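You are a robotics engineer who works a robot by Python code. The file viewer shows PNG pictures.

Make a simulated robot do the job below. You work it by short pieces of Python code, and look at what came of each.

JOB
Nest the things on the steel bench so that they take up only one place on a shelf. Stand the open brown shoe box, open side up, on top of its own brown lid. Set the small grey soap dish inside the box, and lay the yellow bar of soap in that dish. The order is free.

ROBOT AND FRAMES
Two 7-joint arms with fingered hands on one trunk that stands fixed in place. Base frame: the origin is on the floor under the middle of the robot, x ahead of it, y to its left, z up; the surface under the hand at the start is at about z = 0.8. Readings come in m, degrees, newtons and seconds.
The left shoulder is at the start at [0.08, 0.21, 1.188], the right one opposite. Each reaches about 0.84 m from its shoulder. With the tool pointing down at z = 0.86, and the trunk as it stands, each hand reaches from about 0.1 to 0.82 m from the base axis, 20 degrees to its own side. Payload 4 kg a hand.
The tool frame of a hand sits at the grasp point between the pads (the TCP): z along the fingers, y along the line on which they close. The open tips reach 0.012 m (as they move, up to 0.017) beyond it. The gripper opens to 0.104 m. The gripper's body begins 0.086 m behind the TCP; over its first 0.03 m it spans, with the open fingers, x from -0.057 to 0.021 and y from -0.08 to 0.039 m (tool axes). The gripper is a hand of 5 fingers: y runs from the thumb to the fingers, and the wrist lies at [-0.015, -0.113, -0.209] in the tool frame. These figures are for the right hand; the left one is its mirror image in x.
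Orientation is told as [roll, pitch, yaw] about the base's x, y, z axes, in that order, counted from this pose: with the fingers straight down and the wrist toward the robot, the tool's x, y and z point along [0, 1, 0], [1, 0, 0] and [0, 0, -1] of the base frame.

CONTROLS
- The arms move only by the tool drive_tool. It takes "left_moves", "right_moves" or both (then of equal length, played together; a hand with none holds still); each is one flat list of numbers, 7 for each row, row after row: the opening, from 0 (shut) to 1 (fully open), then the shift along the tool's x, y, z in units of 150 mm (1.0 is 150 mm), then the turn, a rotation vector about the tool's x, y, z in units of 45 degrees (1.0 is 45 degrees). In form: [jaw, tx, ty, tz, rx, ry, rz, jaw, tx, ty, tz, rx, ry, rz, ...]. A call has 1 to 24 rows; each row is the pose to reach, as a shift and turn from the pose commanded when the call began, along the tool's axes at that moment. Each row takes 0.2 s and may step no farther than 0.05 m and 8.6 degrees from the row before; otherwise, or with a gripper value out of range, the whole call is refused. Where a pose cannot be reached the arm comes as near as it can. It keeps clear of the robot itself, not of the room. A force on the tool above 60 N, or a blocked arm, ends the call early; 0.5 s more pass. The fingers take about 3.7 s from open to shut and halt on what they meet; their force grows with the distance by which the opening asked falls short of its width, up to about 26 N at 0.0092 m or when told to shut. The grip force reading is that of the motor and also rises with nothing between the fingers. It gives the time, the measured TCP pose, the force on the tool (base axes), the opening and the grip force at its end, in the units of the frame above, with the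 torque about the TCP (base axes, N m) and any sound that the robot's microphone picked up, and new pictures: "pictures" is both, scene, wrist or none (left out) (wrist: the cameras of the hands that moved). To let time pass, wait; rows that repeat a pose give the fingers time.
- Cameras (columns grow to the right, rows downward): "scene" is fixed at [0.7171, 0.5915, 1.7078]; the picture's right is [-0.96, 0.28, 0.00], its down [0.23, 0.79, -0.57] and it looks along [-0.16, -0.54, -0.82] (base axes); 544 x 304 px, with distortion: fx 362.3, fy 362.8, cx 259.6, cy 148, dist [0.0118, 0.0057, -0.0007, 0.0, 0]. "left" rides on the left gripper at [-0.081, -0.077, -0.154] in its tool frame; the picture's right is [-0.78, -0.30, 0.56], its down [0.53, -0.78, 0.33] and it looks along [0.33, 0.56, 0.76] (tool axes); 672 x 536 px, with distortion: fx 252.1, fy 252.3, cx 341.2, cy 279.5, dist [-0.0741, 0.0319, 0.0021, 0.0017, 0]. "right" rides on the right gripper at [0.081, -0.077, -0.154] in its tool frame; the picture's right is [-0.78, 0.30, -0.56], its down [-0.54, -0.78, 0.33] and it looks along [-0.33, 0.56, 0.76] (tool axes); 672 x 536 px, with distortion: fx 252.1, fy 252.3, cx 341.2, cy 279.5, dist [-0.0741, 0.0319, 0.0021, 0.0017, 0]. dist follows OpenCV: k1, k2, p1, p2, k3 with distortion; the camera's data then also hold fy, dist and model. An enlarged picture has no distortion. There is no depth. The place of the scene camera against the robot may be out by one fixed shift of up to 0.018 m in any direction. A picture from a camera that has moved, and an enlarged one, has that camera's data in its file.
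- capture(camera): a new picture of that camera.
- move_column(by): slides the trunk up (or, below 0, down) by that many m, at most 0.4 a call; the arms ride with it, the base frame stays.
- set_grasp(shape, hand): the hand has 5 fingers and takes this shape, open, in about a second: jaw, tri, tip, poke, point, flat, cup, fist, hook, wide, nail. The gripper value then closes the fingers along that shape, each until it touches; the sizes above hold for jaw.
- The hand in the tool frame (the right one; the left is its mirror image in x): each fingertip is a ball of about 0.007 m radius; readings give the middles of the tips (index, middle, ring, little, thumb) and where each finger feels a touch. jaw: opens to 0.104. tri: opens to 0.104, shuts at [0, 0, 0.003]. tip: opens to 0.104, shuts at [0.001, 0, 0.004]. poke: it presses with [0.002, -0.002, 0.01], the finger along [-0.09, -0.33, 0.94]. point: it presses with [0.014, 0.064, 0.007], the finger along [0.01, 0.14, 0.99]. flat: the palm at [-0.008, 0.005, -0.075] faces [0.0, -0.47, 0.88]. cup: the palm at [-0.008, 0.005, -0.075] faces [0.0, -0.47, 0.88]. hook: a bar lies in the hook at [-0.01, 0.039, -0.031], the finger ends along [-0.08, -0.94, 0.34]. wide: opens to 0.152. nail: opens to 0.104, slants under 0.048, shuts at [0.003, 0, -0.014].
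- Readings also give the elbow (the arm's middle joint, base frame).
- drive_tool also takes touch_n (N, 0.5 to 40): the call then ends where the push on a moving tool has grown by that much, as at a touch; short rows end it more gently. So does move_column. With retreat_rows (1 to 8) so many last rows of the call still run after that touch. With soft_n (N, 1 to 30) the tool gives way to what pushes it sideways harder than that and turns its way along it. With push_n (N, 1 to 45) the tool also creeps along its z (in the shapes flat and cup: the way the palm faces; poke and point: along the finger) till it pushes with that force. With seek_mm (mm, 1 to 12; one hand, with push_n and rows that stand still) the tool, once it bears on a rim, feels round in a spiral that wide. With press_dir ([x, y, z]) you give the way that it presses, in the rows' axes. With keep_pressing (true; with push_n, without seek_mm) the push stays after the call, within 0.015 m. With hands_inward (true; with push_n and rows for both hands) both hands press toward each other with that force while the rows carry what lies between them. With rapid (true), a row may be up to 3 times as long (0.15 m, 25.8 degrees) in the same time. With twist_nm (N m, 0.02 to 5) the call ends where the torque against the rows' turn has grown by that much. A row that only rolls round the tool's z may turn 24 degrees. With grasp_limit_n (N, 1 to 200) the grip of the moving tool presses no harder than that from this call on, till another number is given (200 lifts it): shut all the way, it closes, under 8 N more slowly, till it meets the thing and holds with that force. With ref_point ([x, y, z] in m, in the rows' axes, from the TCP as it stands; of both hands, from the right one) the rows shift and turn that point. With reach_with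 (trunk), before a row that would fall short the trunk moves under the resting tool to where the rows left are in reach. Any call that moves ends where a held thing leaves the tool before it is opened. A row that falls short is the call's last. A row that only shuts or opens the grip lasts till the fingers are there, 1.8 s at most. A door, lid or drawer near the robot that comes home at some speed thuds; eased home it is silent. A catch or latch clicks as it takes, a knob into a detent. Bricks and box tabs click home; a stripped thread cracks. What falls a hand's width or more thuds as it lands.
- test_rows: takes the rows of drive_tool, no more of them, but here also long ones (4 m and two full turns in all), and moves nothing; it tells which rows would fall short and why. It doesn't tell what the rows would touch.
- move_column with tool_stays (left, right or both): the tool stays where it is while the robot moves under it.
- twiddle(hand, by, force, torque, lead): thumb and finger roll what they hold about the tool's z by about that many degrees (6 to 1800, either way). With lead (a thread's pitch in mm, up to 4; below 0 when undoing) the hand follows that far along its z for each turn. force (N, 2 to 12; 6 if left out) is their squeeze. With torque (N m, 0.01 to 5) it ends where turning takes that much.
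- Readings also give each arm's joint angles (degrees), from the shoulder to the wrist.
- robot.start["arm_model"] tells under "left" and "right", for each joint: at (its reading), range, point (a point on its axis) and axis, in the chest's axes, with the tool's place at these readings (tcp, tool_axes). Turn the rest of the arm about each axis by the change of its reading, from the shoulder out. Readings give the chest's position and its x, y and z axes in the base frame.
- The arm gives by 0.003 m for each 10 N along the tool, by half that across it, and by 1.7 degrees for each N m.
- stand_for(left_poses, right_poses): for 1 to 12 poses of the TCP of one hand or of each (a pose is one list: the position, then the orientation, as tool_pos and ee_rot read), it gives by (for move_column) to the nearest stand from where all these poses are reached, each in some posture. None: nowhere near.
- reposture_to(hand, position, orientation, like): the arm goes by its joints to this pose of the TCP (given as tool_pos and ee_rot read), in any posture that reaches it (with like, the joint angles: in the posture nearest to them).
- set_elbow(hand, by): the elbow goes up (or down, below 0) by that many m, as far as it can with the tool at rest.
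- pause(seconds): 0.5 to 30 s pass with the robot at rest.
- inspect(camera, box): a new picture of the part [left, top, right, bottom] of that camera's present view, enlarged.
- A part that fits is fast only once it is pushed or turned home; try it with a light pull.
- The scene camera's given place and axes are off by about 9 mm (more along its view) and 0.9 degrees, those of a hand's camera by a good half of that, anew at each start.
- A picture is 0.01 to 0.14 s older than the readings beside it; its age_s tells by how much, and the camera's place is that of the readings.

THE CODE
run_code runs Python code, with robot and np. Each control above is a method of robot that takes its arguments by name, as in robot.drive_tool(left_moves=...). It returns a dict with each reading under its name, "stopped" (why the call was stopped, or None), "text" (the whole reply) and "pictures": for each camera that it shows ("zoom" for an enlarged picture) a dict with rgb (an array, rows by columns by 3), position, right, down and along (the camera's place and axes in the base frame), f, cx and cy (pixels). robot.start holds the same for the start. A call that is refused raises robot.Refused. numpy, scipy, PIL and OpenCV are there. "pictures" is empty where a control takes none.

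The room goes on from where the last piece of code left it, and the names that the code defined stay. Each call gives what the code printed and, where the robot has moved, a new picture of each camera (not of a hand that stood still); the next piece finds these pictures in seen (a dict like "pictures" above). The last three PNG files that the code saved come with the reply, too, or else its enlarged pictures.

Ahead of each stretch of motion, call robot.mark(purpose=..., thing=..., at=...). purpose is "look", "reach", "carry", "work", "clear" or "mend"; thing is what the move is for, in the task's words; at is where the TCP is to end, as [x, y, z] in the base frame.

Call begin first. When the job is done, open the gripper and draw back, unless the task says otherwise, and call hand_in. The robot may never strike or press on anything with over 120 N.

Request:
begin()

```text
The code runs in /workdir/runs/start0.
t: 0.0
left_tool_pos: [0.4724, 0.3342, 1.2164]
left_ee_rot: [-0.1, 0.2, 0.0]
left_contact_force: [-0.7, 0.1, -0.2]
left_torque: [0.0, 0.01, 0.02]
left_opening: 0.1034
left_grasp_force: 0.0
left_shape: jaw
left_fingertips: [[-0.0053, 0.058, 0.0027], [0.0107, 0.0585, 0.0041], [0.0283, 0.0603, 0.0002], [0.0424, 0.0578, -0.0196], [-0.0005, -0.0588, 0.0016]]
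left_joint angles: [55.1, 90.2, -31.7, 91.6, 68.6, -115.4, 21.2]
left_elbow: [0.2426, 0.4626, 1.1735]
right_tool_pos: [0.5768, -0.0862, 1.188]
right_ee_rot: [-0.1, 0.1, 0.0]
right_contact_force: [-0.1, -0.7, 0.0]
right_torque: [0.01, 0.02, -0.02]
right_opening: 0.1039
right_grasp_force: 0.1
right_shape: jaw
right_fingertips: [[0.006, 0.0582, 0.0033], [-0.0111, 0.0595, 0.0037], [-0.0284, 0.059, 0.0002], [-0.043, 0.0569, -0.0193], [-0.0003, -0.0596, 0.0022]]
right_joint angles: [-27.7, 81.5, 17.1, 76.7, -31.9, -115.5, -5.4]
right_elbow: [0.3368, -0.0661, 1.1257]
trunk travel left (down, up): [-0.563, 0.277]
chest position: [0.0032, 0.0014, 1.1877]
chest axes: [[1.0, 0.0004, -0.0029], [-0.0004, 1.0, -0.0013], [0.0029, 0.0013, 1.0]]
at 0 s; pictures: scene, right, left
```

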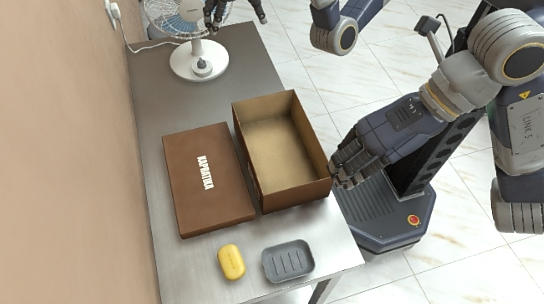

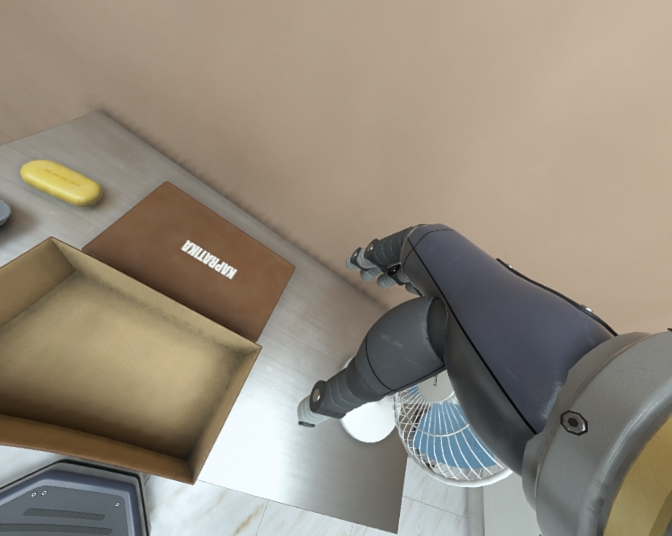

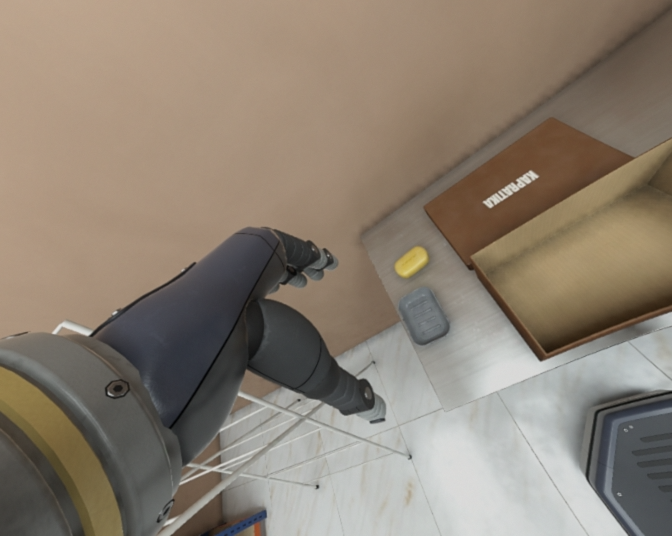

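```python
import numpy as np, cv2
from PIL import Image
print(robot.start.keys())
P0=robot.start['pictures']
for k,v in P0.items():
    print(k,{a:(b if a!='rgb' else b.shape) for a,b in v.items()})
print(robot.start['arm_model'])
z1=robot.inspect(camera='scene',box=[140,70,380,304])
print({a:(b if a!='rgb' else b.shape) for a,b in z1['pictures']['zoom'].items()})
```

```text
dict_keys(['stopped', 'text', 't', 'left_tool_pos', 'left_ee_rot', 'left_contact_force', 'left_torque', 'left_opening', 'left_grasp_force', 'left_shape', 'left_fingertips', 'left_joint angles', 'left_elbow', 'right_tool_pos', 'right_ee_rot', 'right_contact_force', 'right_torque', 'right_opening', 'right_grasp_force', 'right_shape', 'right_fingertips', 'right_joint angles', 'right_elbow', 'trunk travel left (down, up)', 'chest position', 'chest axes', 'pictures', 'arm_model'])
scene {'position': array([0.7171, 0.5915, 1.7078]), 'right': array([-0.9603,  0.2789,  0.    ]), 'down': array([ 0.2297,  0.791 , -0.5671]), 'along': array([-0.1581, -0.5446, -0.8237]), 'f': 362.3, 'cx': 259.6, 'cy': 148.0, 'fy': 362.8, 'dist': array([ 0.0118,  0.0057, -0.0007,  0.    ,  0.    ]), 'model': 'radial', 'age_s': 0.087, 'rgb': (304, 544, 3)}
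right {'position': array([ 0.4982, -0.0045,  1.3394]), 'right': array([ 0.2973, -0.7763,  0.5559]), 'down': array([-0.7776, -0.5347, -0.3309]), 'along': array([ 0.5541, -0.3339, -0.7626]), 'f': 252.1, 'cx': 341.2, 'cy': 279.5, 'fy': 252.3, 'dist': array([-0.0741,  0.0319,  0.0021,  0.0017,  0.    ]), 'model': 'radial', 'age_s': 0.052, 'rgb': (536, 672, 3)}
left {'position': array([0.3947, 0.2537, 1.3694]), 'right': array([-0.2961, -0.777 , -0.5555]), 'down': array([-0.7784,  0.5334, -0.331 ]), 'along': array([ 0.5535,  0.3345, -0.7627]), 'f': 252.1, 'cx': 341.2, 'cy': 279.5, 'fy': 252.3, 'dist': array([-0.0741,  0.0319,  0.0021,  0.0017,  0.    ]), 'model': 'radial', 'age_s': 0.031, 'rgb': (536, 672, 3)}
{'left': {'at': [55.15, 90.23, -31.69, 91.61, 68.59, -115.43, 21.15], 'range': [[-107.0, 107.0], [-66.0, 124.0], [-147.0, 147.0], [2.0, 147.0], [-164.0, 164.0], [-115.0, 115.0], [-172.0, 172.0]], 'point': [[0.0764, 0.2084, 0.0706], [0.0766, 0.2084, 0.0006], [0.128, 0.2823, 0.0012], [0.2395, 0.4607, -0.0144], [0.2672, 0.4131, 0.0667], [0.351, 0.3464, 0.2403], [0.3933, 0.3465, 0.1846]], 'axis': [[-0.0029, -0.0013, 1.0], [0.8206, -0.5715, 0.0016], [-0.5714, -0.8206, -0.0067], [0.701, -0.4838, -0.524], [-0.4106, 0.327, -0.8512], [-0.2871, -0.9324, -0.2197], [-0.6053, -0.0012, 0.796]], 'slides': [False, False, False, False, False, False, False], 'tcp': [0.4653, 0.3317, 0.0316], 'tool_axes': [[-0.0002, 1.0, 0.0014], [1.0, 0.0002, 0.0044], [0.0044, 0.0014, -1.0]]}, 'right': {'at': [-27.71, 81.54, 17.13, 76.66, -31.94, -115.54, -5.35], 'range': [[-107.0, 107.0], [-66.0, 124.0], [-147.0, 147.0], [2.0, 147.0], [-164.0, 164.0], [-115.0, 115.0], [-172.0, 172.0]], 'point': [[0.0764, -0.2116, 0.07], [0.0766, -0.2116, 0.0], [0.1554, -0.1701, -0.0129], [0.3342, -0.0696, -0.0621], [0.3619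, -0.0876, 0.0303], [0.4545, -0.105, 0.2112], [0.4969, -0.1049, 0.1555]], 'axis': [[0.0029, 0.0013, -1.0], [0.4651, -0.8853, 0.0002], [0.8761, 0.4602, -0.144], [0.4069, -0.8658, -0.2913], [0.4539, -0.0852, 0.887], [-0.0741, -0.9956, -0.0577], [0.6056, 0.001, -0.7958]], 'slides': [False, False, False, False, False, False, False], 'tcp': [0.569, -0.0897, 0.0025], 'tool_axes': [[-0.0001, 1.0, 0.0012], [1.0, 0.0001, 0.0048], [0.0048, 0.0012, -1.0]]}}
{'position': array([0.7171, 0.5915, 1.7078]), 'right': array([-0.9603,  0.2789,  0.    ]), 'down': array([ 0.2297,  0.791 , -0.5671]), 'along': array([-0.1581, -0.5446, -0.8237]), 'f': 476.9, 'cx': 271.3, 'cy': 102.3, 'age_s': 0.087, 'rgb': (307, 544, 3)}
at 0 s; pictures: 002_zoom.png
```

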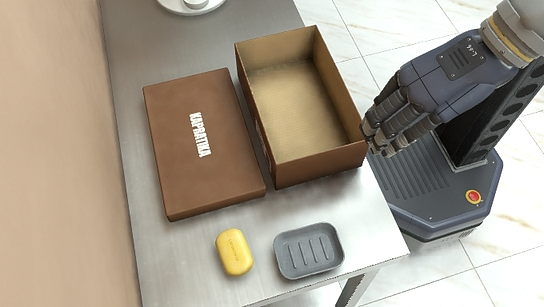

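```python
Z={}
def zoom(name,cam,box,scale=2):
    r=robot.inspect(camera=cam,box=box)
    p=r['pictures']['zoom']; Z[name]=p
    im=Image.fromarray(p['rgb']); im=im.resize((im.width*scale,im.height*scale),Image.BICUBIC); im.save(name+'.png')
    print(name,p['rgb'].shape,p['f'],p['cx'],p['cy'])
    return p
zoom('s_box','scene',[150,80,390,220])
zoom('s_lid','scene',[110,112,350,247])
zoom('s_dish','scene',[200,222,330,295])
```

```text
s_box (307, 544, 3) 796.4 249.2 149.1
s_lid (307, 544, 3) 822.7 338.9 82.1
s_dish (307, 544, 3) 1517.2 249.2 -308.1
at 0 s; pictures: s_box.png, s_lid.png, s_dish.png
```

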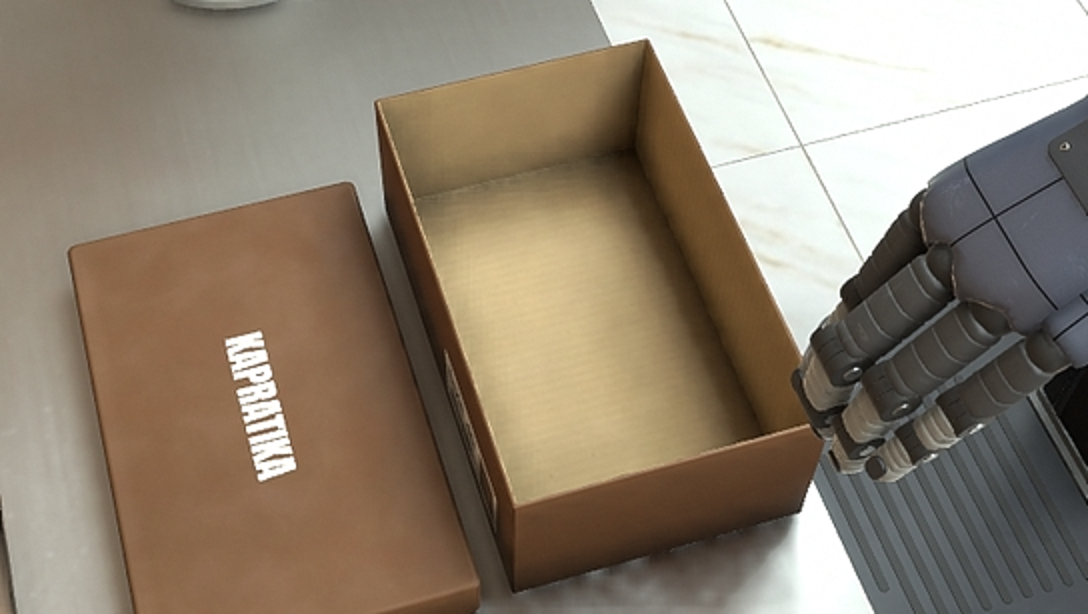

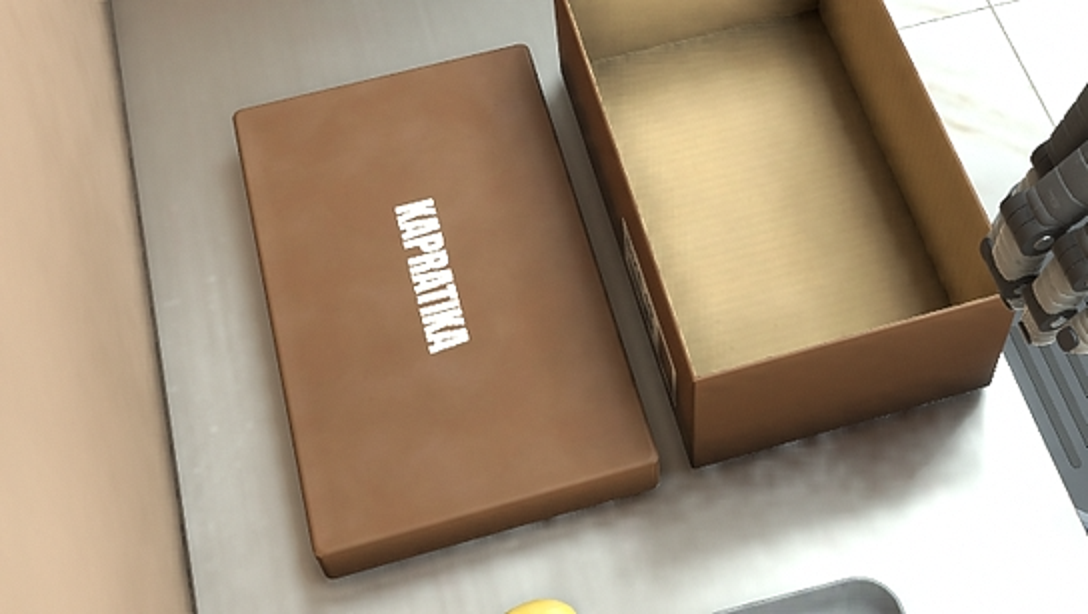

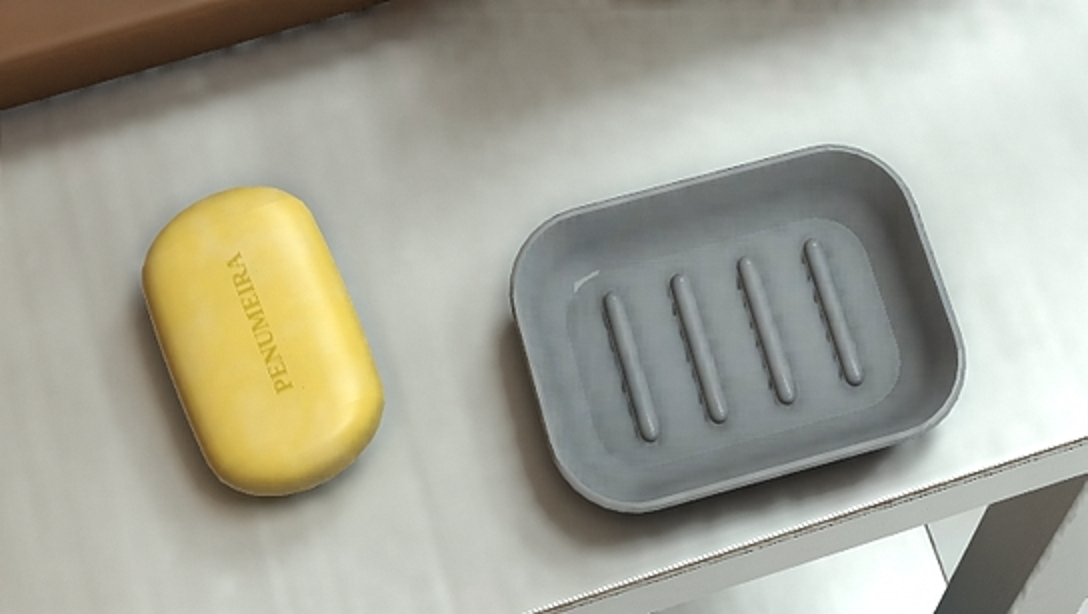

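```python
zoom('l_box','left',[410,100,672,370])
zoom('l_dish','left',[345,215,505,365])
zoom('r_box','right',[0,150,400,500])
```

```text
l_box (538, 672, 3) 481.8 -31.3 359.3
l_dish (538, 672, 3) 878.9 35.8 232.1
r_box (538, 672, 3) 372.4 543.4 199.1
at 0 s; pictures: l_box.png, l_dish.png, r_box.png
```

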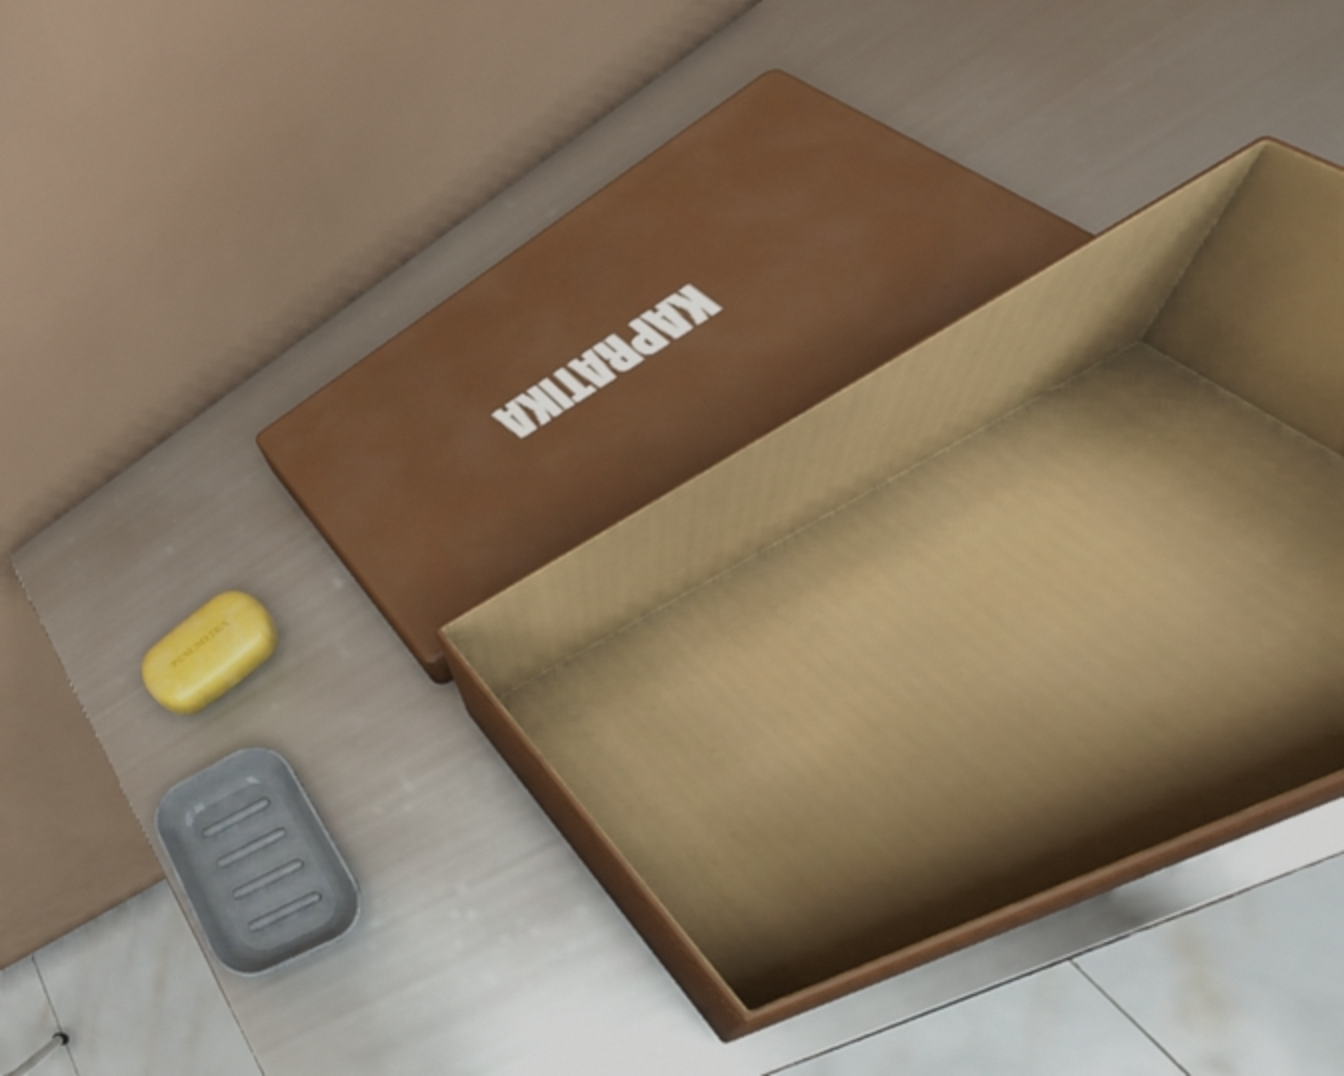

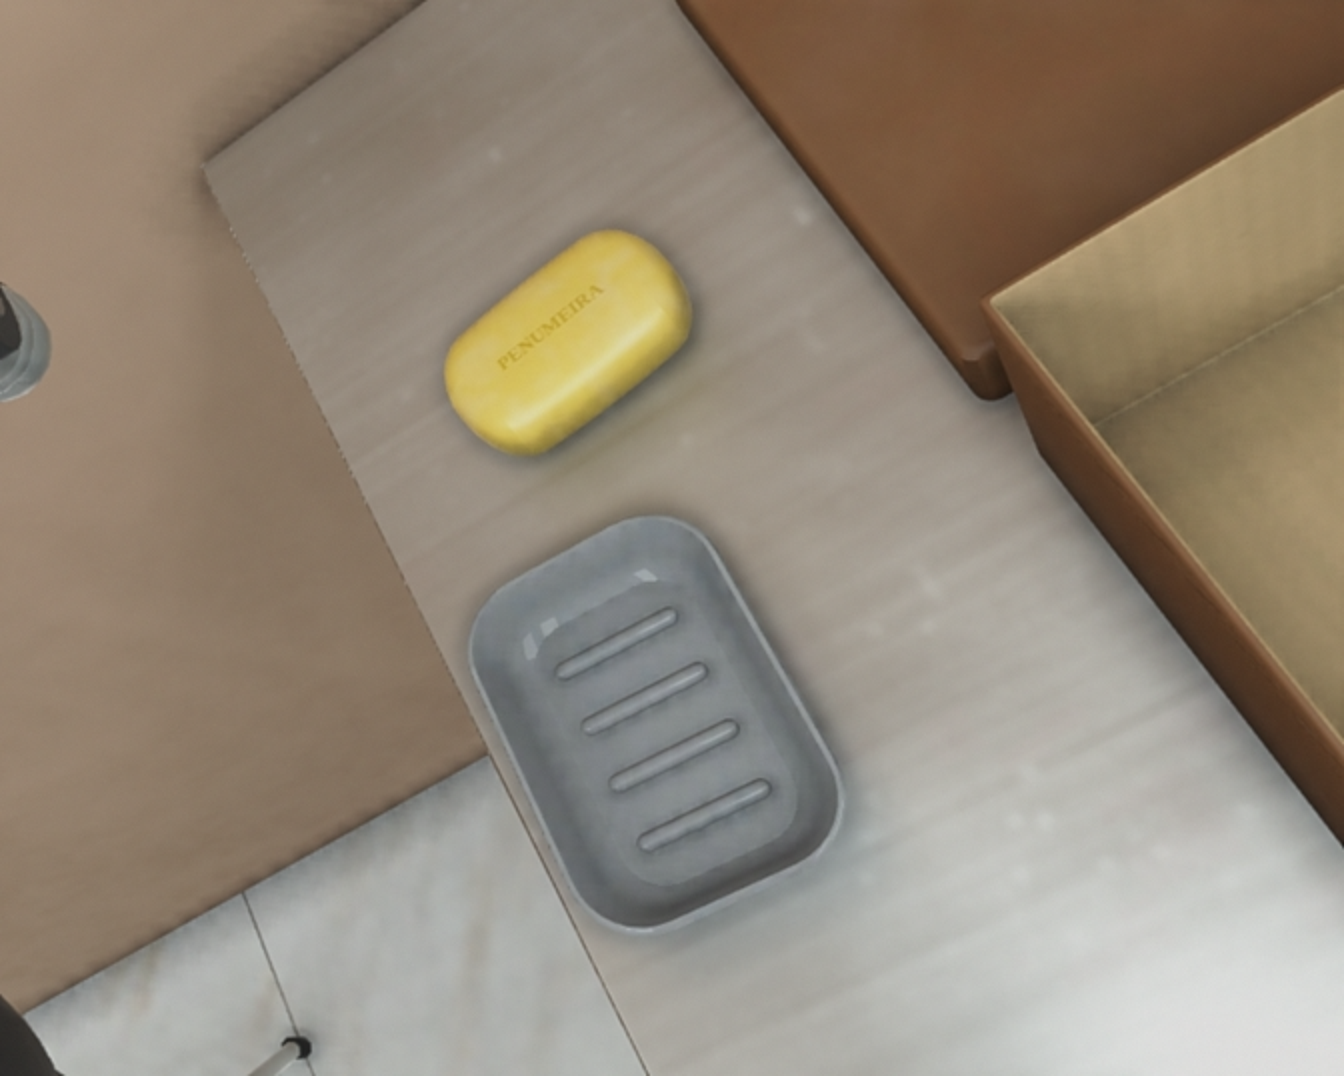

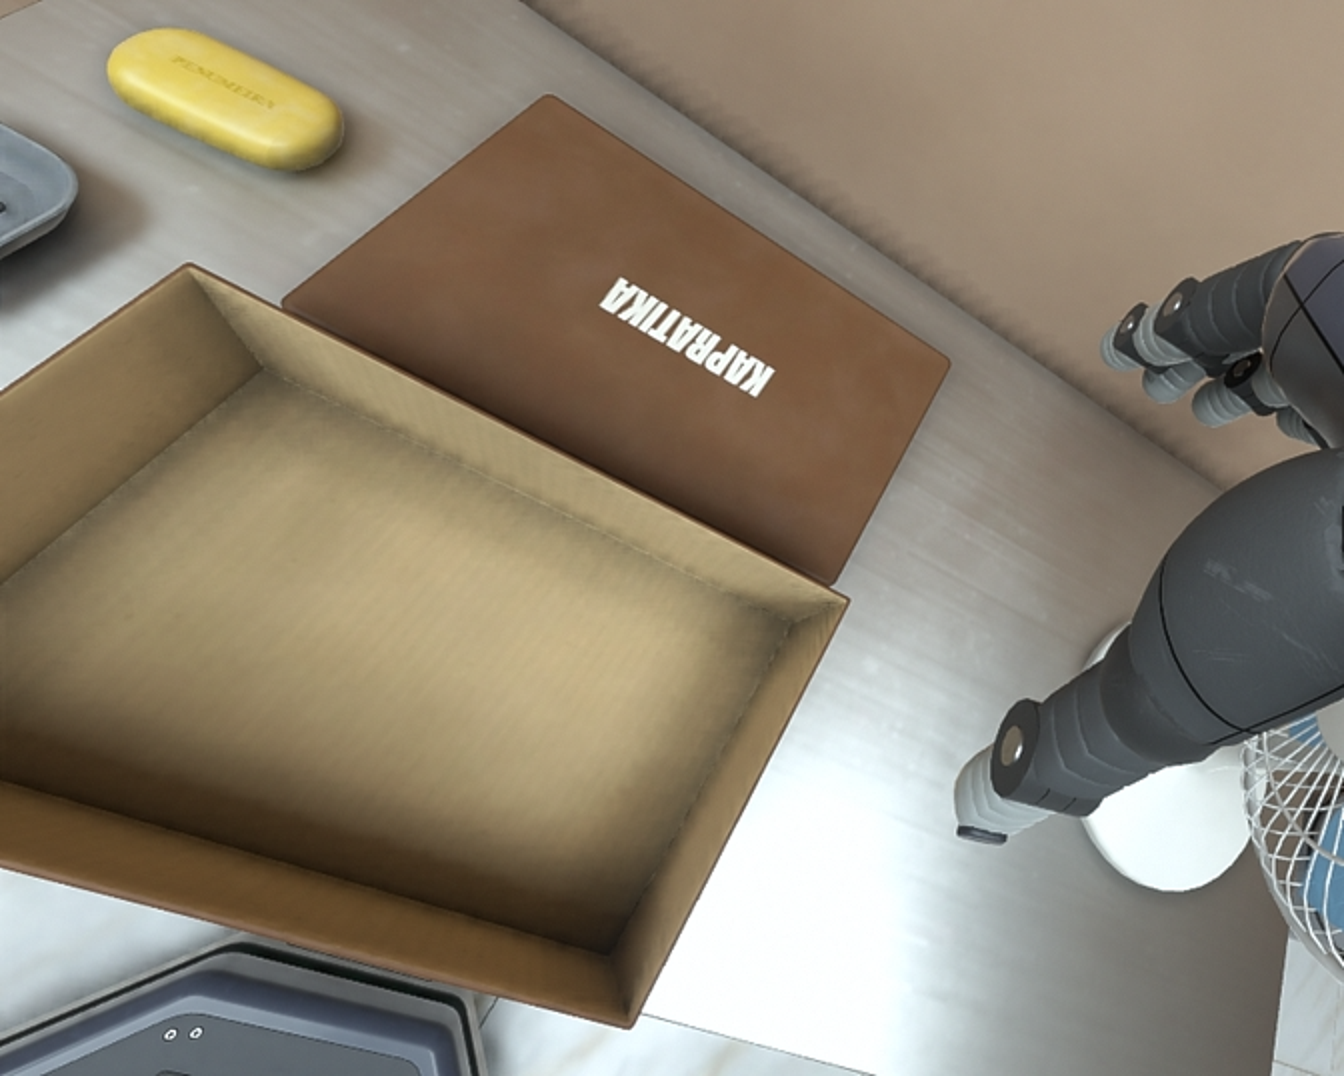

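```python
def ray(p,uv,s=2):
    u,v=(uv[0]+0.5)/s-0.5,(uv[1]+0.5)/s-0.5
    if 'dist' in p and p.get('dist') is not None:
        K=np.array([[p['f'],0,p['cx']],[0,p.get('fy',p['f']),p['cy']],[0,0,1]])
        x,y=cv2.undistortPoints(np.array([[[u,v]]],float),K,np.array(p['dist']))[0,0]
    else:
        x,y=(u-p['cx'])/p['f'],(v-p['cy'])/p['f']
    d=np.array(p['along'])+x*np.array(p['right'])+y*np.array(p['down'])
    return np.array(p['position']),d/np.linalg.norm(d)
def tri(obs):
    A=np.zeros((3,3));b=np.zeros(3);rs=[]
    for n,uv in obs:
        o,d=ray(Z[n],uv); M=np.eye(3)-np.outer(d,d);A+=M;b+=M@o;rs.append((o,M))
    X=np.linalg.solve(A,b)
    return X,[round(float(np.linalg.norm(M@(X-o)))*1000,1) for o,M in rs]
def onz(n,uv,z):
    o,d=ray(Z[n],uv);return o+d*(z-o[2])/d[2]
np.set_printoptions(precision=4,suppress=True,linewidth=150)
OBS={
'A':[('s_box',(516,505)),('l_box',(440,630)),('r_box',(189,264))],
'B':[('s_box',(376,101)),('l_box',(1267,137)),('r_box',(850,599))],
'C':[('s_box',(648,39)),('r_box',(633,1029))],
'Db':[('s_box',(801,511)),('l_box',(725,1042))],
'Bin':[('l_box',(1143,342)),('r_box',(790,622))],
'Cin':[('s_box',(635,148)),('r_box',(612,955))],
'E':[('s_lid',(316,556)),('l_box',(256,438)),('r_box',(549,93))],
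'F':[('s_lid',(232,112)),('l_box',(776,68)),('r_box',(952,359))],
'G':[('s_lid',(526,42)),('r_box',(833,588))],
'H':[('s_lid',(658,458)),('l_box',(427,662)),('r_box',(280,303))],
'K1':[('s_lid',(430,199)),('l_box',(722,308)),('r_box',(759,398))],
'K2':[('s_lid',(395,207)),('l_box',(691,284)),('r_box',(775,370))],
'A1':[('s_lid',(468,343)),('l_box',(519,438)),('r_box',(599,305))],
'soapP':[('s_dish',(284,390)),('l_dish',(502,364)),('r_box',(174,62))],
'soapA':[('s_dish',(236,257)),('l_dish',(600,289)),('r_box',(272,106))],
'rib1a':[('s_dish',(612,297)),('l_dish',(670,615))],
'rib1b':[('s_dish',(650,434)),('l_dish',(564,670))],
'rib4a':[('s_dish',(813,245)),('l_dish',(764,788))],
'rib4b':[('s_dish',(854,377)),('l_dish',(645,843))],
}
for k,o in OBS.items(): print(k,*tri(o))
```

```text
A [0.598  0.2053 0.9262] [3.8, 3.6, 1.3]
B [ 0.5995 -0.0977  0.9268] [1.0, 1.1, 1.1]
C [ 0.4136 -0.0972  0.93  ] [0.1, 0.1]
Db [0.4132 0.2062 0.818 ] [3.9, 3.9]
Bin [ 0.5938 -0.0916  0.8274] [0.0, 0.0]
Cin [ 0.4156 -0.0949  0.8205] [0.3, 0.3]
E [0.8158 0.2101 0.8428] [4.1, 4.7, 0.9]
F [ 0.8176 -0.1034  0.8427] [2.1, 3.8, 2.6]
G [ 0.6209 -0.1028  0.8448] [1.1, 1.1]
H [0.6211 0.2098 0.8479] [3.6, 3.3, 0.4]
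K1 [ 0.7082 -0.0006  0.8438] [2.0, 2.9, 1.5]
K2 [0.73   0.0005 0.8459] [2.2, 3.2, 1.5]
A1 [0.7075 0.1056 0.8447] [3.3, 4.0, 1.0]
soapP [0.7077 0.3272 0.8392] [5.4, 6.0, 0.7]
soapA [0.712  0.2866 0.8405] [5.4, 5.3, 0.9]
rib1a [0.6084 0.3225 0.8186] [4.9, 4.9]
rib1b [0.6103 0.3619 0.8158] [6.0, 6.0]
rib4a [0.5466 0.3244 0.8185] [5.0, 5.0]
rib4b [0.5484 0.3642 0.8175] [5.4, 5.4]
at 0 s; pictures: none, as the robot has not moved
```

```python
zoom('s_fan','scene',[100,0,290,107])
zoom('r_fan','right',[320,340,560,536])
zoom('s_hand','scene',[310,60,544,200])
```

```text
s_fan (307, 544, 3) 1039.9 456.8 423.5
r_fan (538, 672, 3) 659.9 68.7 -158.8
s_hand (307, 544, 3) 796.9 -79.7 192.9
at 0 s; pictures: s_fan.png, r_fan.png, s_hand.png
```

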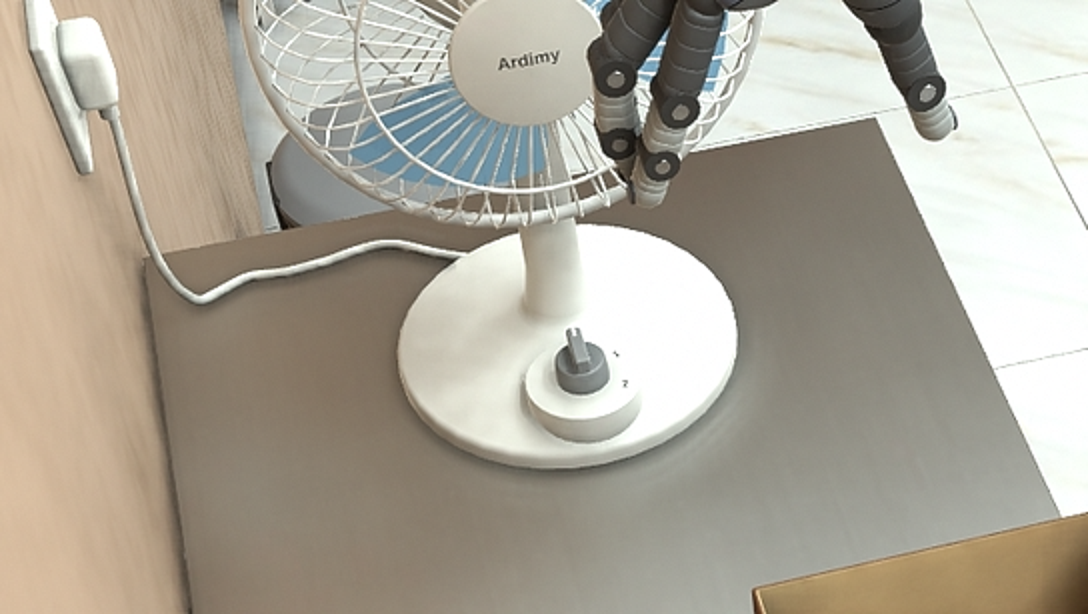

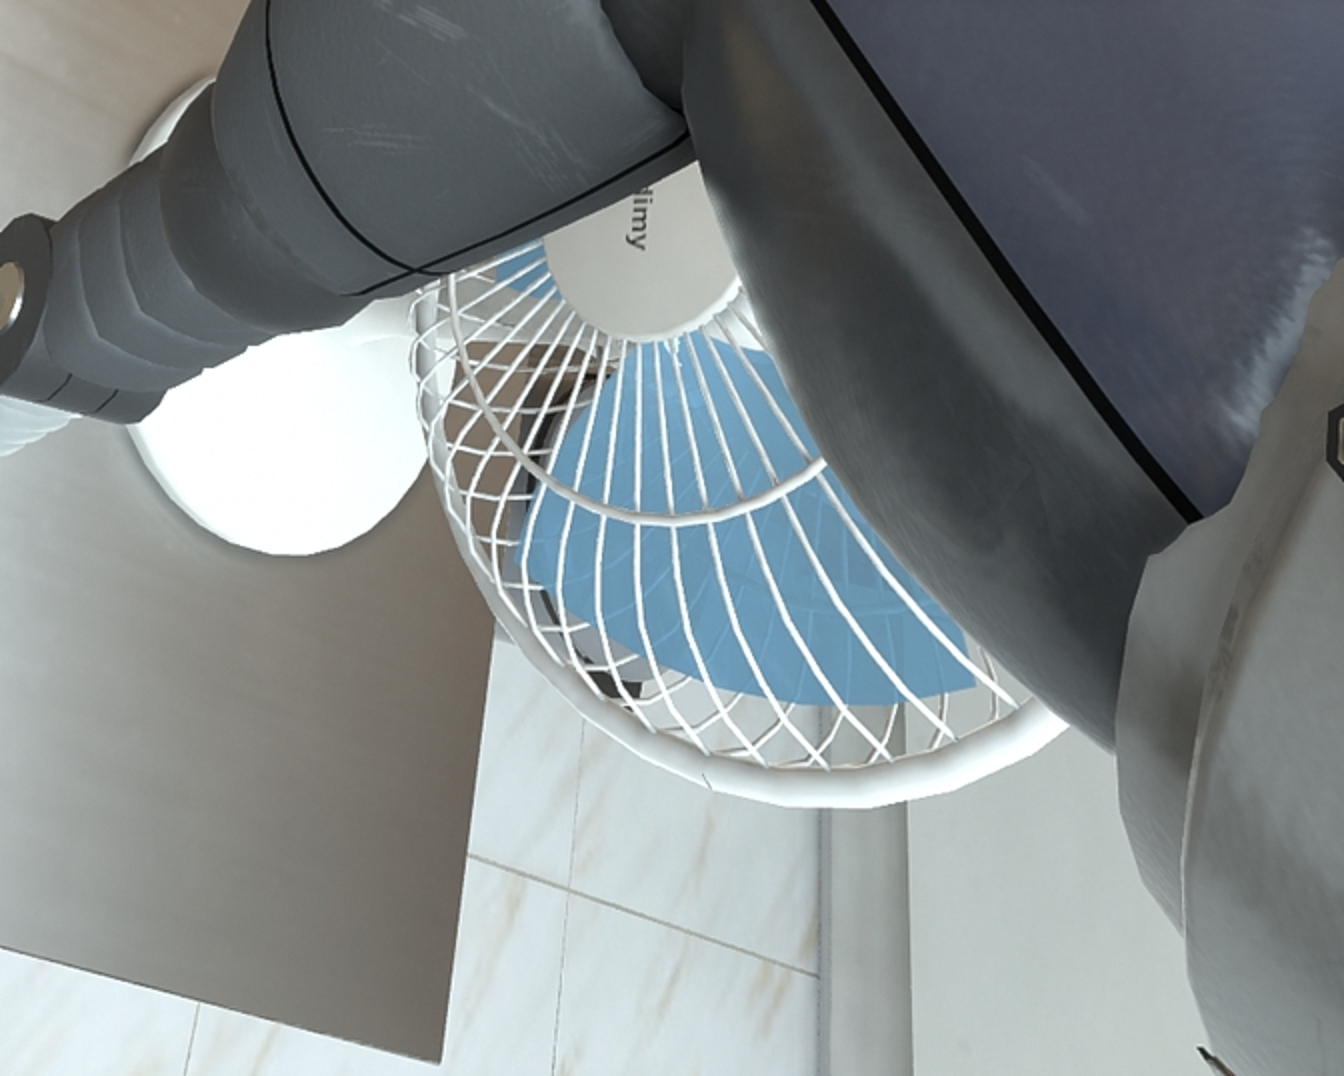

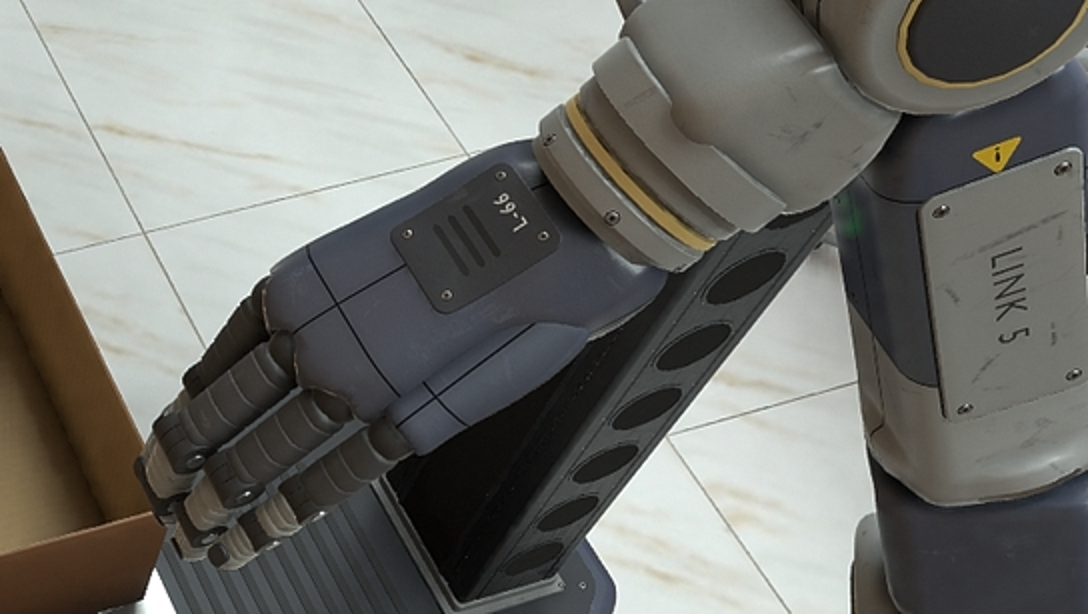

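```python
from scipy.spatial.transform import Rotation as Rot, Slerp
from scipy.optimize import least_squares
OBS['fan_y']=[('s_fan',(554,58)),('r_fan',(638,244))]
OBS['benchNR']=[('s_fan',(875,118)),('r_fan',(441,1064))]
OBS['tile1']=[('s_box',(802,146)),('l_box',(1070,960))]
for k in ['fan_y','benchNR','tile1']: print(k,*tri(OBS[k]))
print('tile2',*tri([('s_hand',(145,233)),('l_box',(1070,960))]))
print('wall',onz('s_fan',(145,259),0.812),onz('l_dish',(203,165),0.812),onz('s_lid',(190,600),0.812))
print('fan base',onz('s_fan',(568,455),0.825),onz('s_fan',(398,345),0.825),onz('s_fan',(738,330),0.825))
def proj(p,X,s=2):
    d=np.asarray(X)-np.array(p['position']);z=d@np.array(p['along'])
    return np.stack([((d@np.array(p['right']))/z*p['f']+p['cx']+0.5)*s-0.5,((d@np.array(p['down']))/z*p['f']+p['cy']+0.5)*s-0.5],-1)
R0=np.array([[0,1,0],[1,0,0],[0,0,-1.]]).T
def Rtool(rpy): return Rot.from_euler('xyz',rpy,degrees=True).as_matrix()@R0
S=robot.start
for h,n in (('right','s_fan'),('right','r_box'),('left','s_hand')):
    T=np.array(S[h+'_tool_pos'])+np.array(S[h+'_fingertips'])@Rtool(S[h+'_ee_rot']).T
    print(h,n,proj(Z[n],T))
```

```text
fan_y [ 0.6332 -0.3482  1.0645] [2.7, 2.7]
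benchNR [ 0.4014 -0.5736  0.8234] [5.7, 5.7]
tile1 [0.4114 0.1522 1.0857] [22.1, 22.1]
tile2 [0.4113 0.1524 1.0864] [22.0, 22.0]
wall [ 0.8954 -0.5857  0.812 ] [0.8899 0.3921 0.812 ] [0.8897 0.2069 0.812 ]
fan base [ 0.6658 -0.3204  0.825 ] [ 0.7489 -0.4433  0.825 ] [ 0.5439 -0.3979  0.825 ]
right s_fan [[635.4468 196.4968]
 [623.3724 170.9298]
 [614.7381 136.5446]
 [606.5883  71.0775]
 [921.291  130.8457]]
right r_box [[1132.7736  348.86  ]
 [1175.7918  377.57  ]
 [1224.3502  405.3945]
 [1305.191   415.7819]
 [1010.2981  782.5695]]
left s_hand [[132.6967 467.9751]
 [147.6832 506.892 ]
 [163.8795 544.3577]
 [196.7972 549.549 ]
 [429.9067 401.9249]]
at 0 s; pictures: none, as the robot has not moved
```

```python
del OBS['tile1']
zoom('s_soap','scene',[190,235,280,286])
zoom('s_dish2','scene',[244,236,334,287])
zoom('l_dish2','left',[360,240,480,350])
```

```text
s_soap (307, 544, 3) 2188.2 420.2 -524.3
s_dish2 (307, 544, 3) 2188.2 94.6 -530.4
l_dish2 (538, 672, 3) 1207.6 -48.3 193.8
at 0 s; pictures: s_soap.png, s_dish2.png, l_dish2.png
```

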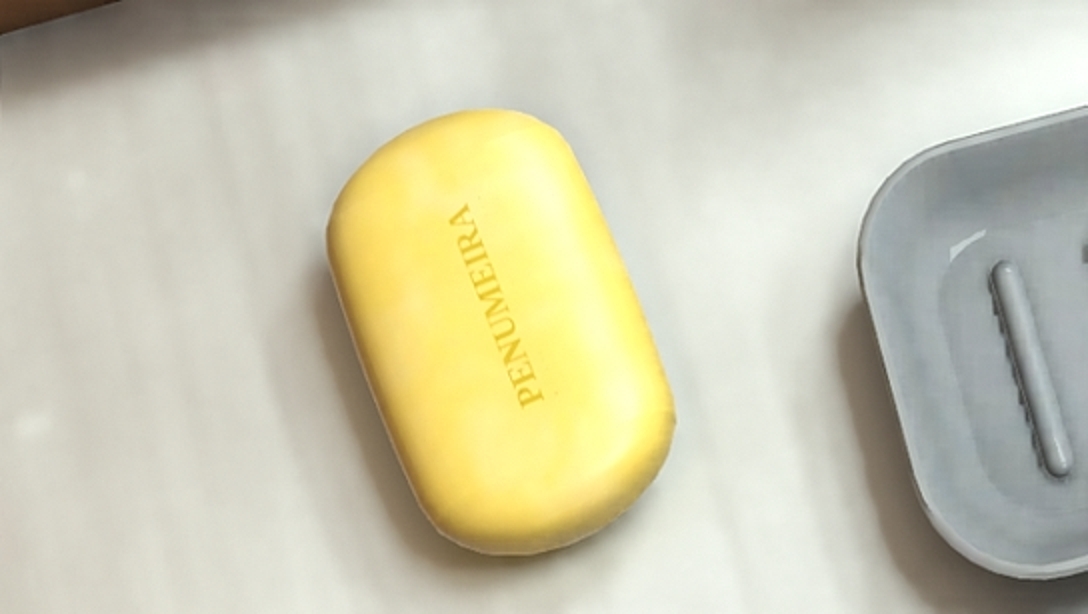

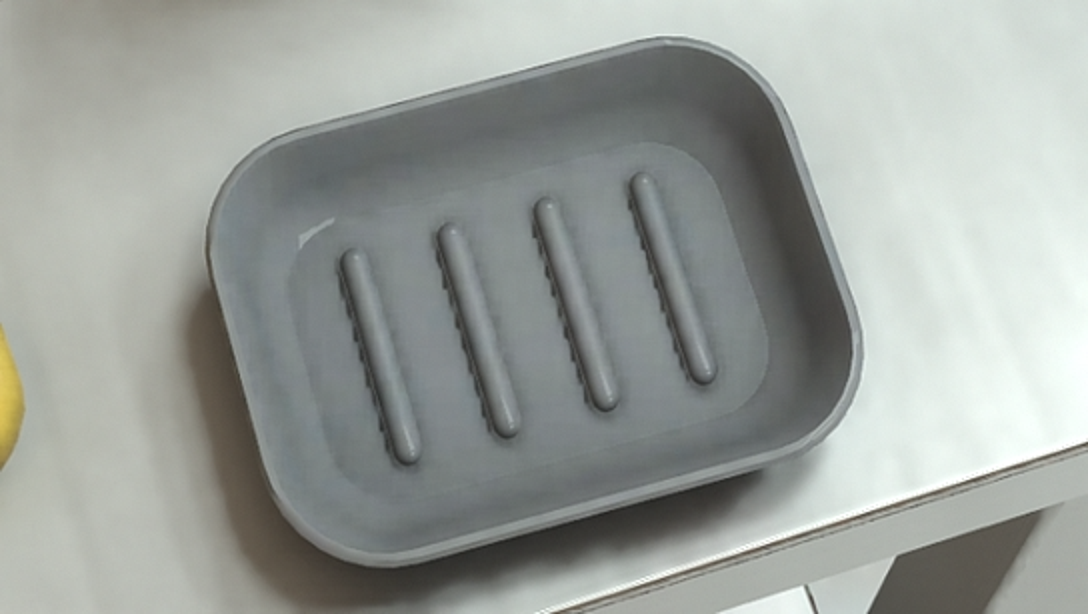

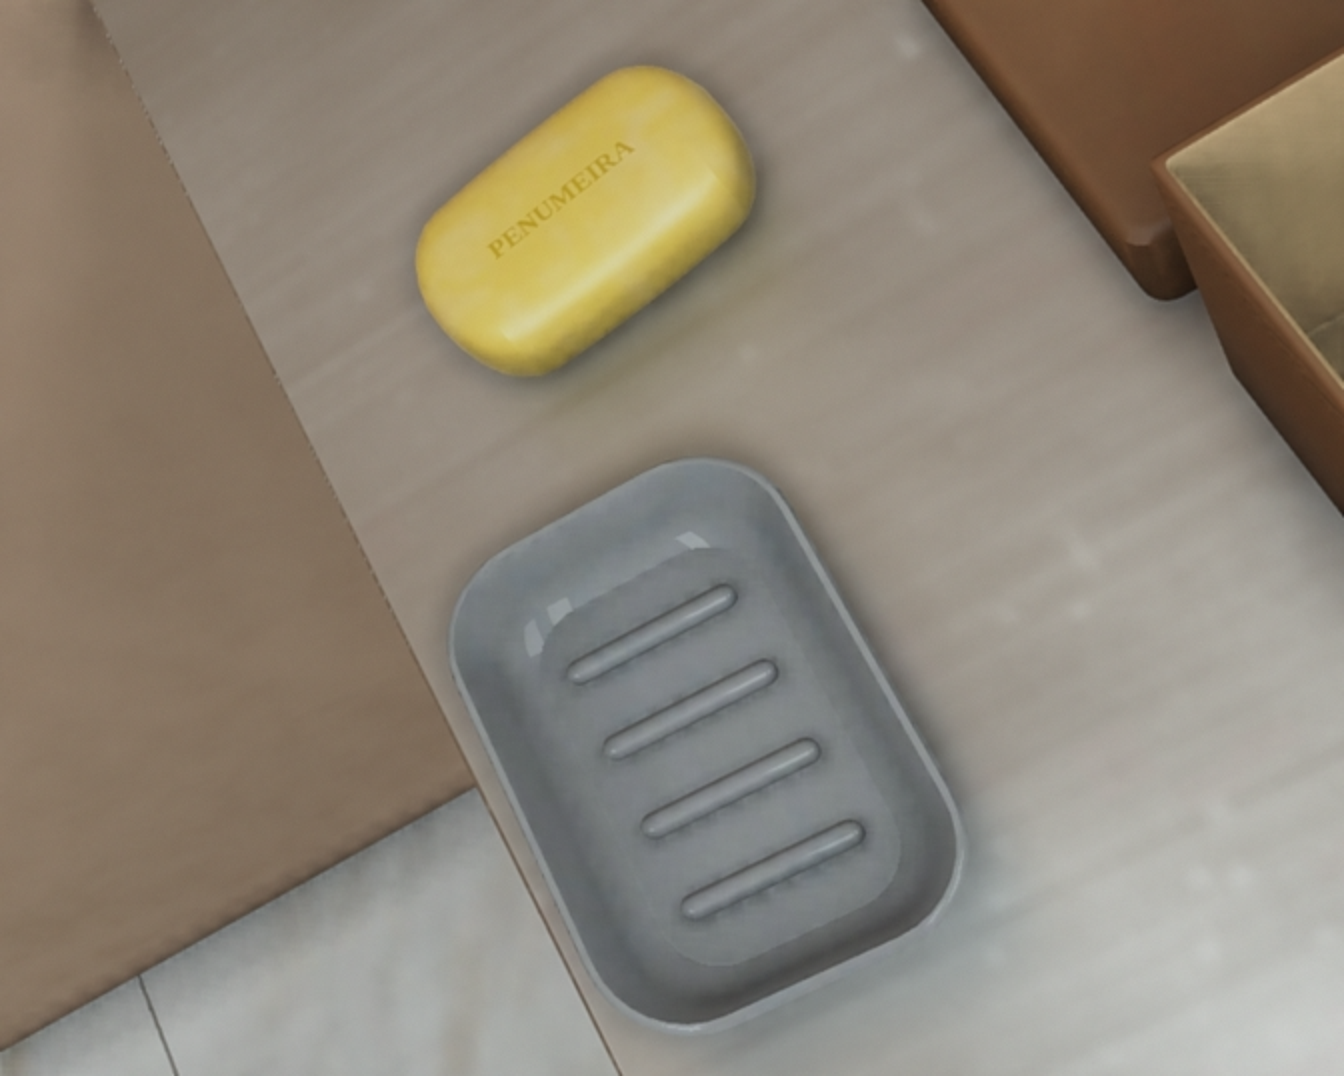

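```python
OBS['rib1a']=[('s_dish2',(353,260)),('l_dish2',(725,597))]
OBS['rib1b']=[('s_dish2',(407,451)),('l_dish2',(579,672))]
OBS['rib4a']=[('s_dish2',(642,183)),('l_dish2',(853,831))]
OBS['rib4b']=[('s_dish2',(704,372)),('l_dish2',(693,908))]
OBS['soapP']=[('s_soap',(533,404)),('l_dish2',(493,251)),('r_box',(174,62))]
OBS['soapA']=[('s_soap',(470,205)),('l_dish2',(634,148)),('r_box',(274,109))]
OBS['A']=[('s_box',(516,505)),('l_dish2',(1160,163)),('r_box',(189,264))]
OBS['Ab']=[('s_box',(514,592)),('l_dish2',(1236,378))]
for k in ['E','F','G','H','Bin','Cin']: OBS['~'+k]=OBS.pop(k)
DC={'s':np.zeros(6),'l':np.zeros(6),'r':np.zeros(6)}
def cam(n,D=None):
    D=D or DC; p=dict(Z[n]); d=D[n[0]]
    A=np.array([p['right'],p['down'],p['along']]).T
    p['position']=np.array(p['position'])+A@d[:3]
    A=A@Rot.from_rotvec(d[3:]).as_matrix()
    p['right'],p['down'],p['along']=A.T
    return p
def tri(obs):
    A=np.zeros((3,3));b=np.zeros(3);rs=[]
    for n,uv in obs:
        o,d=ray(cam(n),uv); M=np.eye(3)-np.outer(d,d);A+=M;b+=M@o;rs.append((o,M))
    X=np.linalg.solve(A,b)
    return X,[round(float(np.linalg.norm(M@(X-o)))*1000,1) for o,M in rs]
def onz(n,uv,z):
    o,d=ray(cam(n),uv);return o+d*(z-o[2])/d[2]
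LEVEL=[['A','B','C'],['~E','~F','~G','~H','K1','K2','A1'],['Db','Ab','benchNR'],['rib1a','rib1b','rib4a','rib4b'],['soapP','soapA']]
EXTRA=[]
def BA():
    global DC,PT
    ks=list(OBS); X0=np.array([tri(OBS[k])[0] for k in ks])
    def res(x):
        D={'s':x[:6],'l':x[6:12],'r':x[12:18]}; X=dict(zip(ks,x[18:].reshape(-1,3))); r=[]
        C={n:cam(n,D) for n in {n for k in ks for n,_ in OBS[k]}}
        for k in ks:
            for n,uv in OBS[k]:
                r+=list((proj(C[n],X[k])-uv)/(4 if k[0]=='~' else 2))
        r+=list(D['s']/np.array([.008,.008,.012,.01,.01,.01]))
        for c in 'lr': r+=list(D[c]/np.array([.003,.003,.004,.005,.005,.005]))
        for L in LEVEL:
            z=np.array([X[k][2] for k in L]); r+=list((z-z.mean())/0.001)
        r+=list((X['A']-X['Ab'])[:2]/0.001)
        for f in EXTRA: r+=list(f(X,D))
        return np.array(r)
    s=least_squares(res,np.r_[DC['s'],DC['l'],DC['r'],X0.ravel()],x_scale=0.01)
    x=s.x;DC={'s':x[:6],'l':x[6:12],'r':x[12:18]}; PT=dict(zip(ks,x[18:].reshape(-1,3)))
    sd=np.sqrt(np.diag(np.linalg.inv(s.jac.T@s.jac)))[18:].reshape(-1,3)
    print('cost',s.cost,DC)
    for k,e in zip(ks,sd): print(k,PT[k],e,tri(OBS[k])[1])
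BA()
def sdrr(P,cx,cy,th,a,b,r):
    c,s=np.cos(th),np.sin(th); d=P[:,:2]-[cx,cy]
    q=np.abs(np.c_[d[:,0]*c+d[:,1]*s,-d[:,0]*s+d[:,1]*c])-[a-r,b-r]
    return np.linalg.norm(np.maximum(q,0),axis=1)+np.minimum(q.max(1),0)-r
RIM={'s_dish2':[(206,240),(225,180),(275,138),(400,102),(550,62),(660,37),(730,53),(785,110),(820,210),(858,325),(855,395),(805,447),(650,494),(500,538),(400,565),(325,548),(272,490),(240,380)],
'l_dish2':[(450,640),(468,585),(510,545),(600,497),(690,458),(745,464),(790,505),(870,650),(950,795),(965,850),(940,920),(840,974),(700,1032),(640,1020),(590,972),(520,825),(465,705)]}
def fitrim(RIM,x0):
    f=lambda x: np.concatenate([sdrr(np.array([onz(n,uv,x[6]) for uv in L]),*x[:6]) for n,L in RIM.items()])
    s=least_squares(f,x0,x_scale=0.01); print('rim',s.x,np.degrees(s.x[2]),np.abs(s.fun).max()); return s.x
dish=fitrim(RIM,[.578,.343,0,.06,.045,.02,.84])
```

```text
cost 11.606855863206219 {'s': array([-0.0065, -0.0048,  0.011 , -0.0044,  0.0037,  0.0117]), 'l': array([-0.002 ,  0.001 ,  0.0001, -0.0043,  0.0021, -0.002 ]), 'r': array([ 0.0003,  0.0011,  0.0009,  0.0024,  0.0035, -0.0024])}
A [0.5995 0.2038 0.9234] [0.0033 0.0026 0.0063] [0.1, 0.6, 0.5]
B [ 0.6005 -0.0999  0.9234] [0.0034 0.0042 0.0064] [0.1, 0.1, 0.1]
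C [ 0.4136 -0.101   0.9231] [0.003  0.0041 0.0064] [0.1, 0.1]
Db [0.4139 0.2038 0.8083] [0.003  0.0028 0.0082] [0.2, 0.2]
K1 [ 0.7089 -0.0016  0.8433] [0.0044 0.0034 0.0075] [0.2, 0.8, 0.7]
K2 [ 0.731  -0.0013  0.8438] [0.0047 0.0034 0.0075] [0.4, 0.2, 0.4]
A1 [0.7086 0.1041 0.8435] [0.0044 0.0028 0.0074] [0.1, 0.6, 0.7]
soapP [0.7092 0.3255 0.8381] [0.0044 0.0035 0.0075] [0.4, 0.6, 1.0]
soapA [0.7118 0.2838 0.8386] [0.0044 0.0032 0.0075] [0.7, 0.2, 0.7]
rib1a [0.6105 0.3212 0.8147] [0.0036 0.0035 0.0079] [0.4, 0.4]
rib1b [0.6121 0.3601 0.8142] [0.0036 0.0038 0.0079] [0.0, 0.0]
rib4a [0.5489 0.3231 0.8146] [0.0032 0.0034 0.0079] [0.0, 0.0]
rib4b [0.5502 0.3625 0.814 ] [0.0032 0.0038 0.0079] [0.1, 0.1]
fan_y [ 0.6309 -0.3408  1.0691] [0.0039 0.0075 0.0055] [0.1, 0.1]
benchNR [ 0.397  -0.5888  0.8083] [0.0041 0.0112 0.0083] [0.4, 0.4]
Ab [0.5995 0.2048 0.8082] [0.0035 0.0027 0.0081] [0.9, 0.9]
~E [0.816  0.2082 0.8435] [0.0057 0.0032 0.0075] [0.8, 0.8, 0.4]
~F [ 0.8169 -0.1042  0.8436] [0.0058 0.0046 0.0075] [0.7, 0.9, 0.8]
~G [ 0.6217 -0.105   0.8436] [0.0041 0.0048 0.0075] [0.2, 0.2]
~H [0.6229 0.2083 0.8437] [0.0037 0.0029 0.0075] [0.6, 0.8, 0.3]
~Bin [ 0.5966 -0.096   0.8177] [0.0041 0.0053 0.0099] [0.3, 0.3]
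~Cin [ 0.4159 -0.0993  0.8118] [0.0036 0.005  0.0105] [0.4, 0.4]
rim [ 0.5805  0.3419 -0.0351  0.0608  0.0436  0.0244  0.8304] -2.012164964902233 0.0006453365499232942
at 0 s; pictures: none, as the robot has not moved
```

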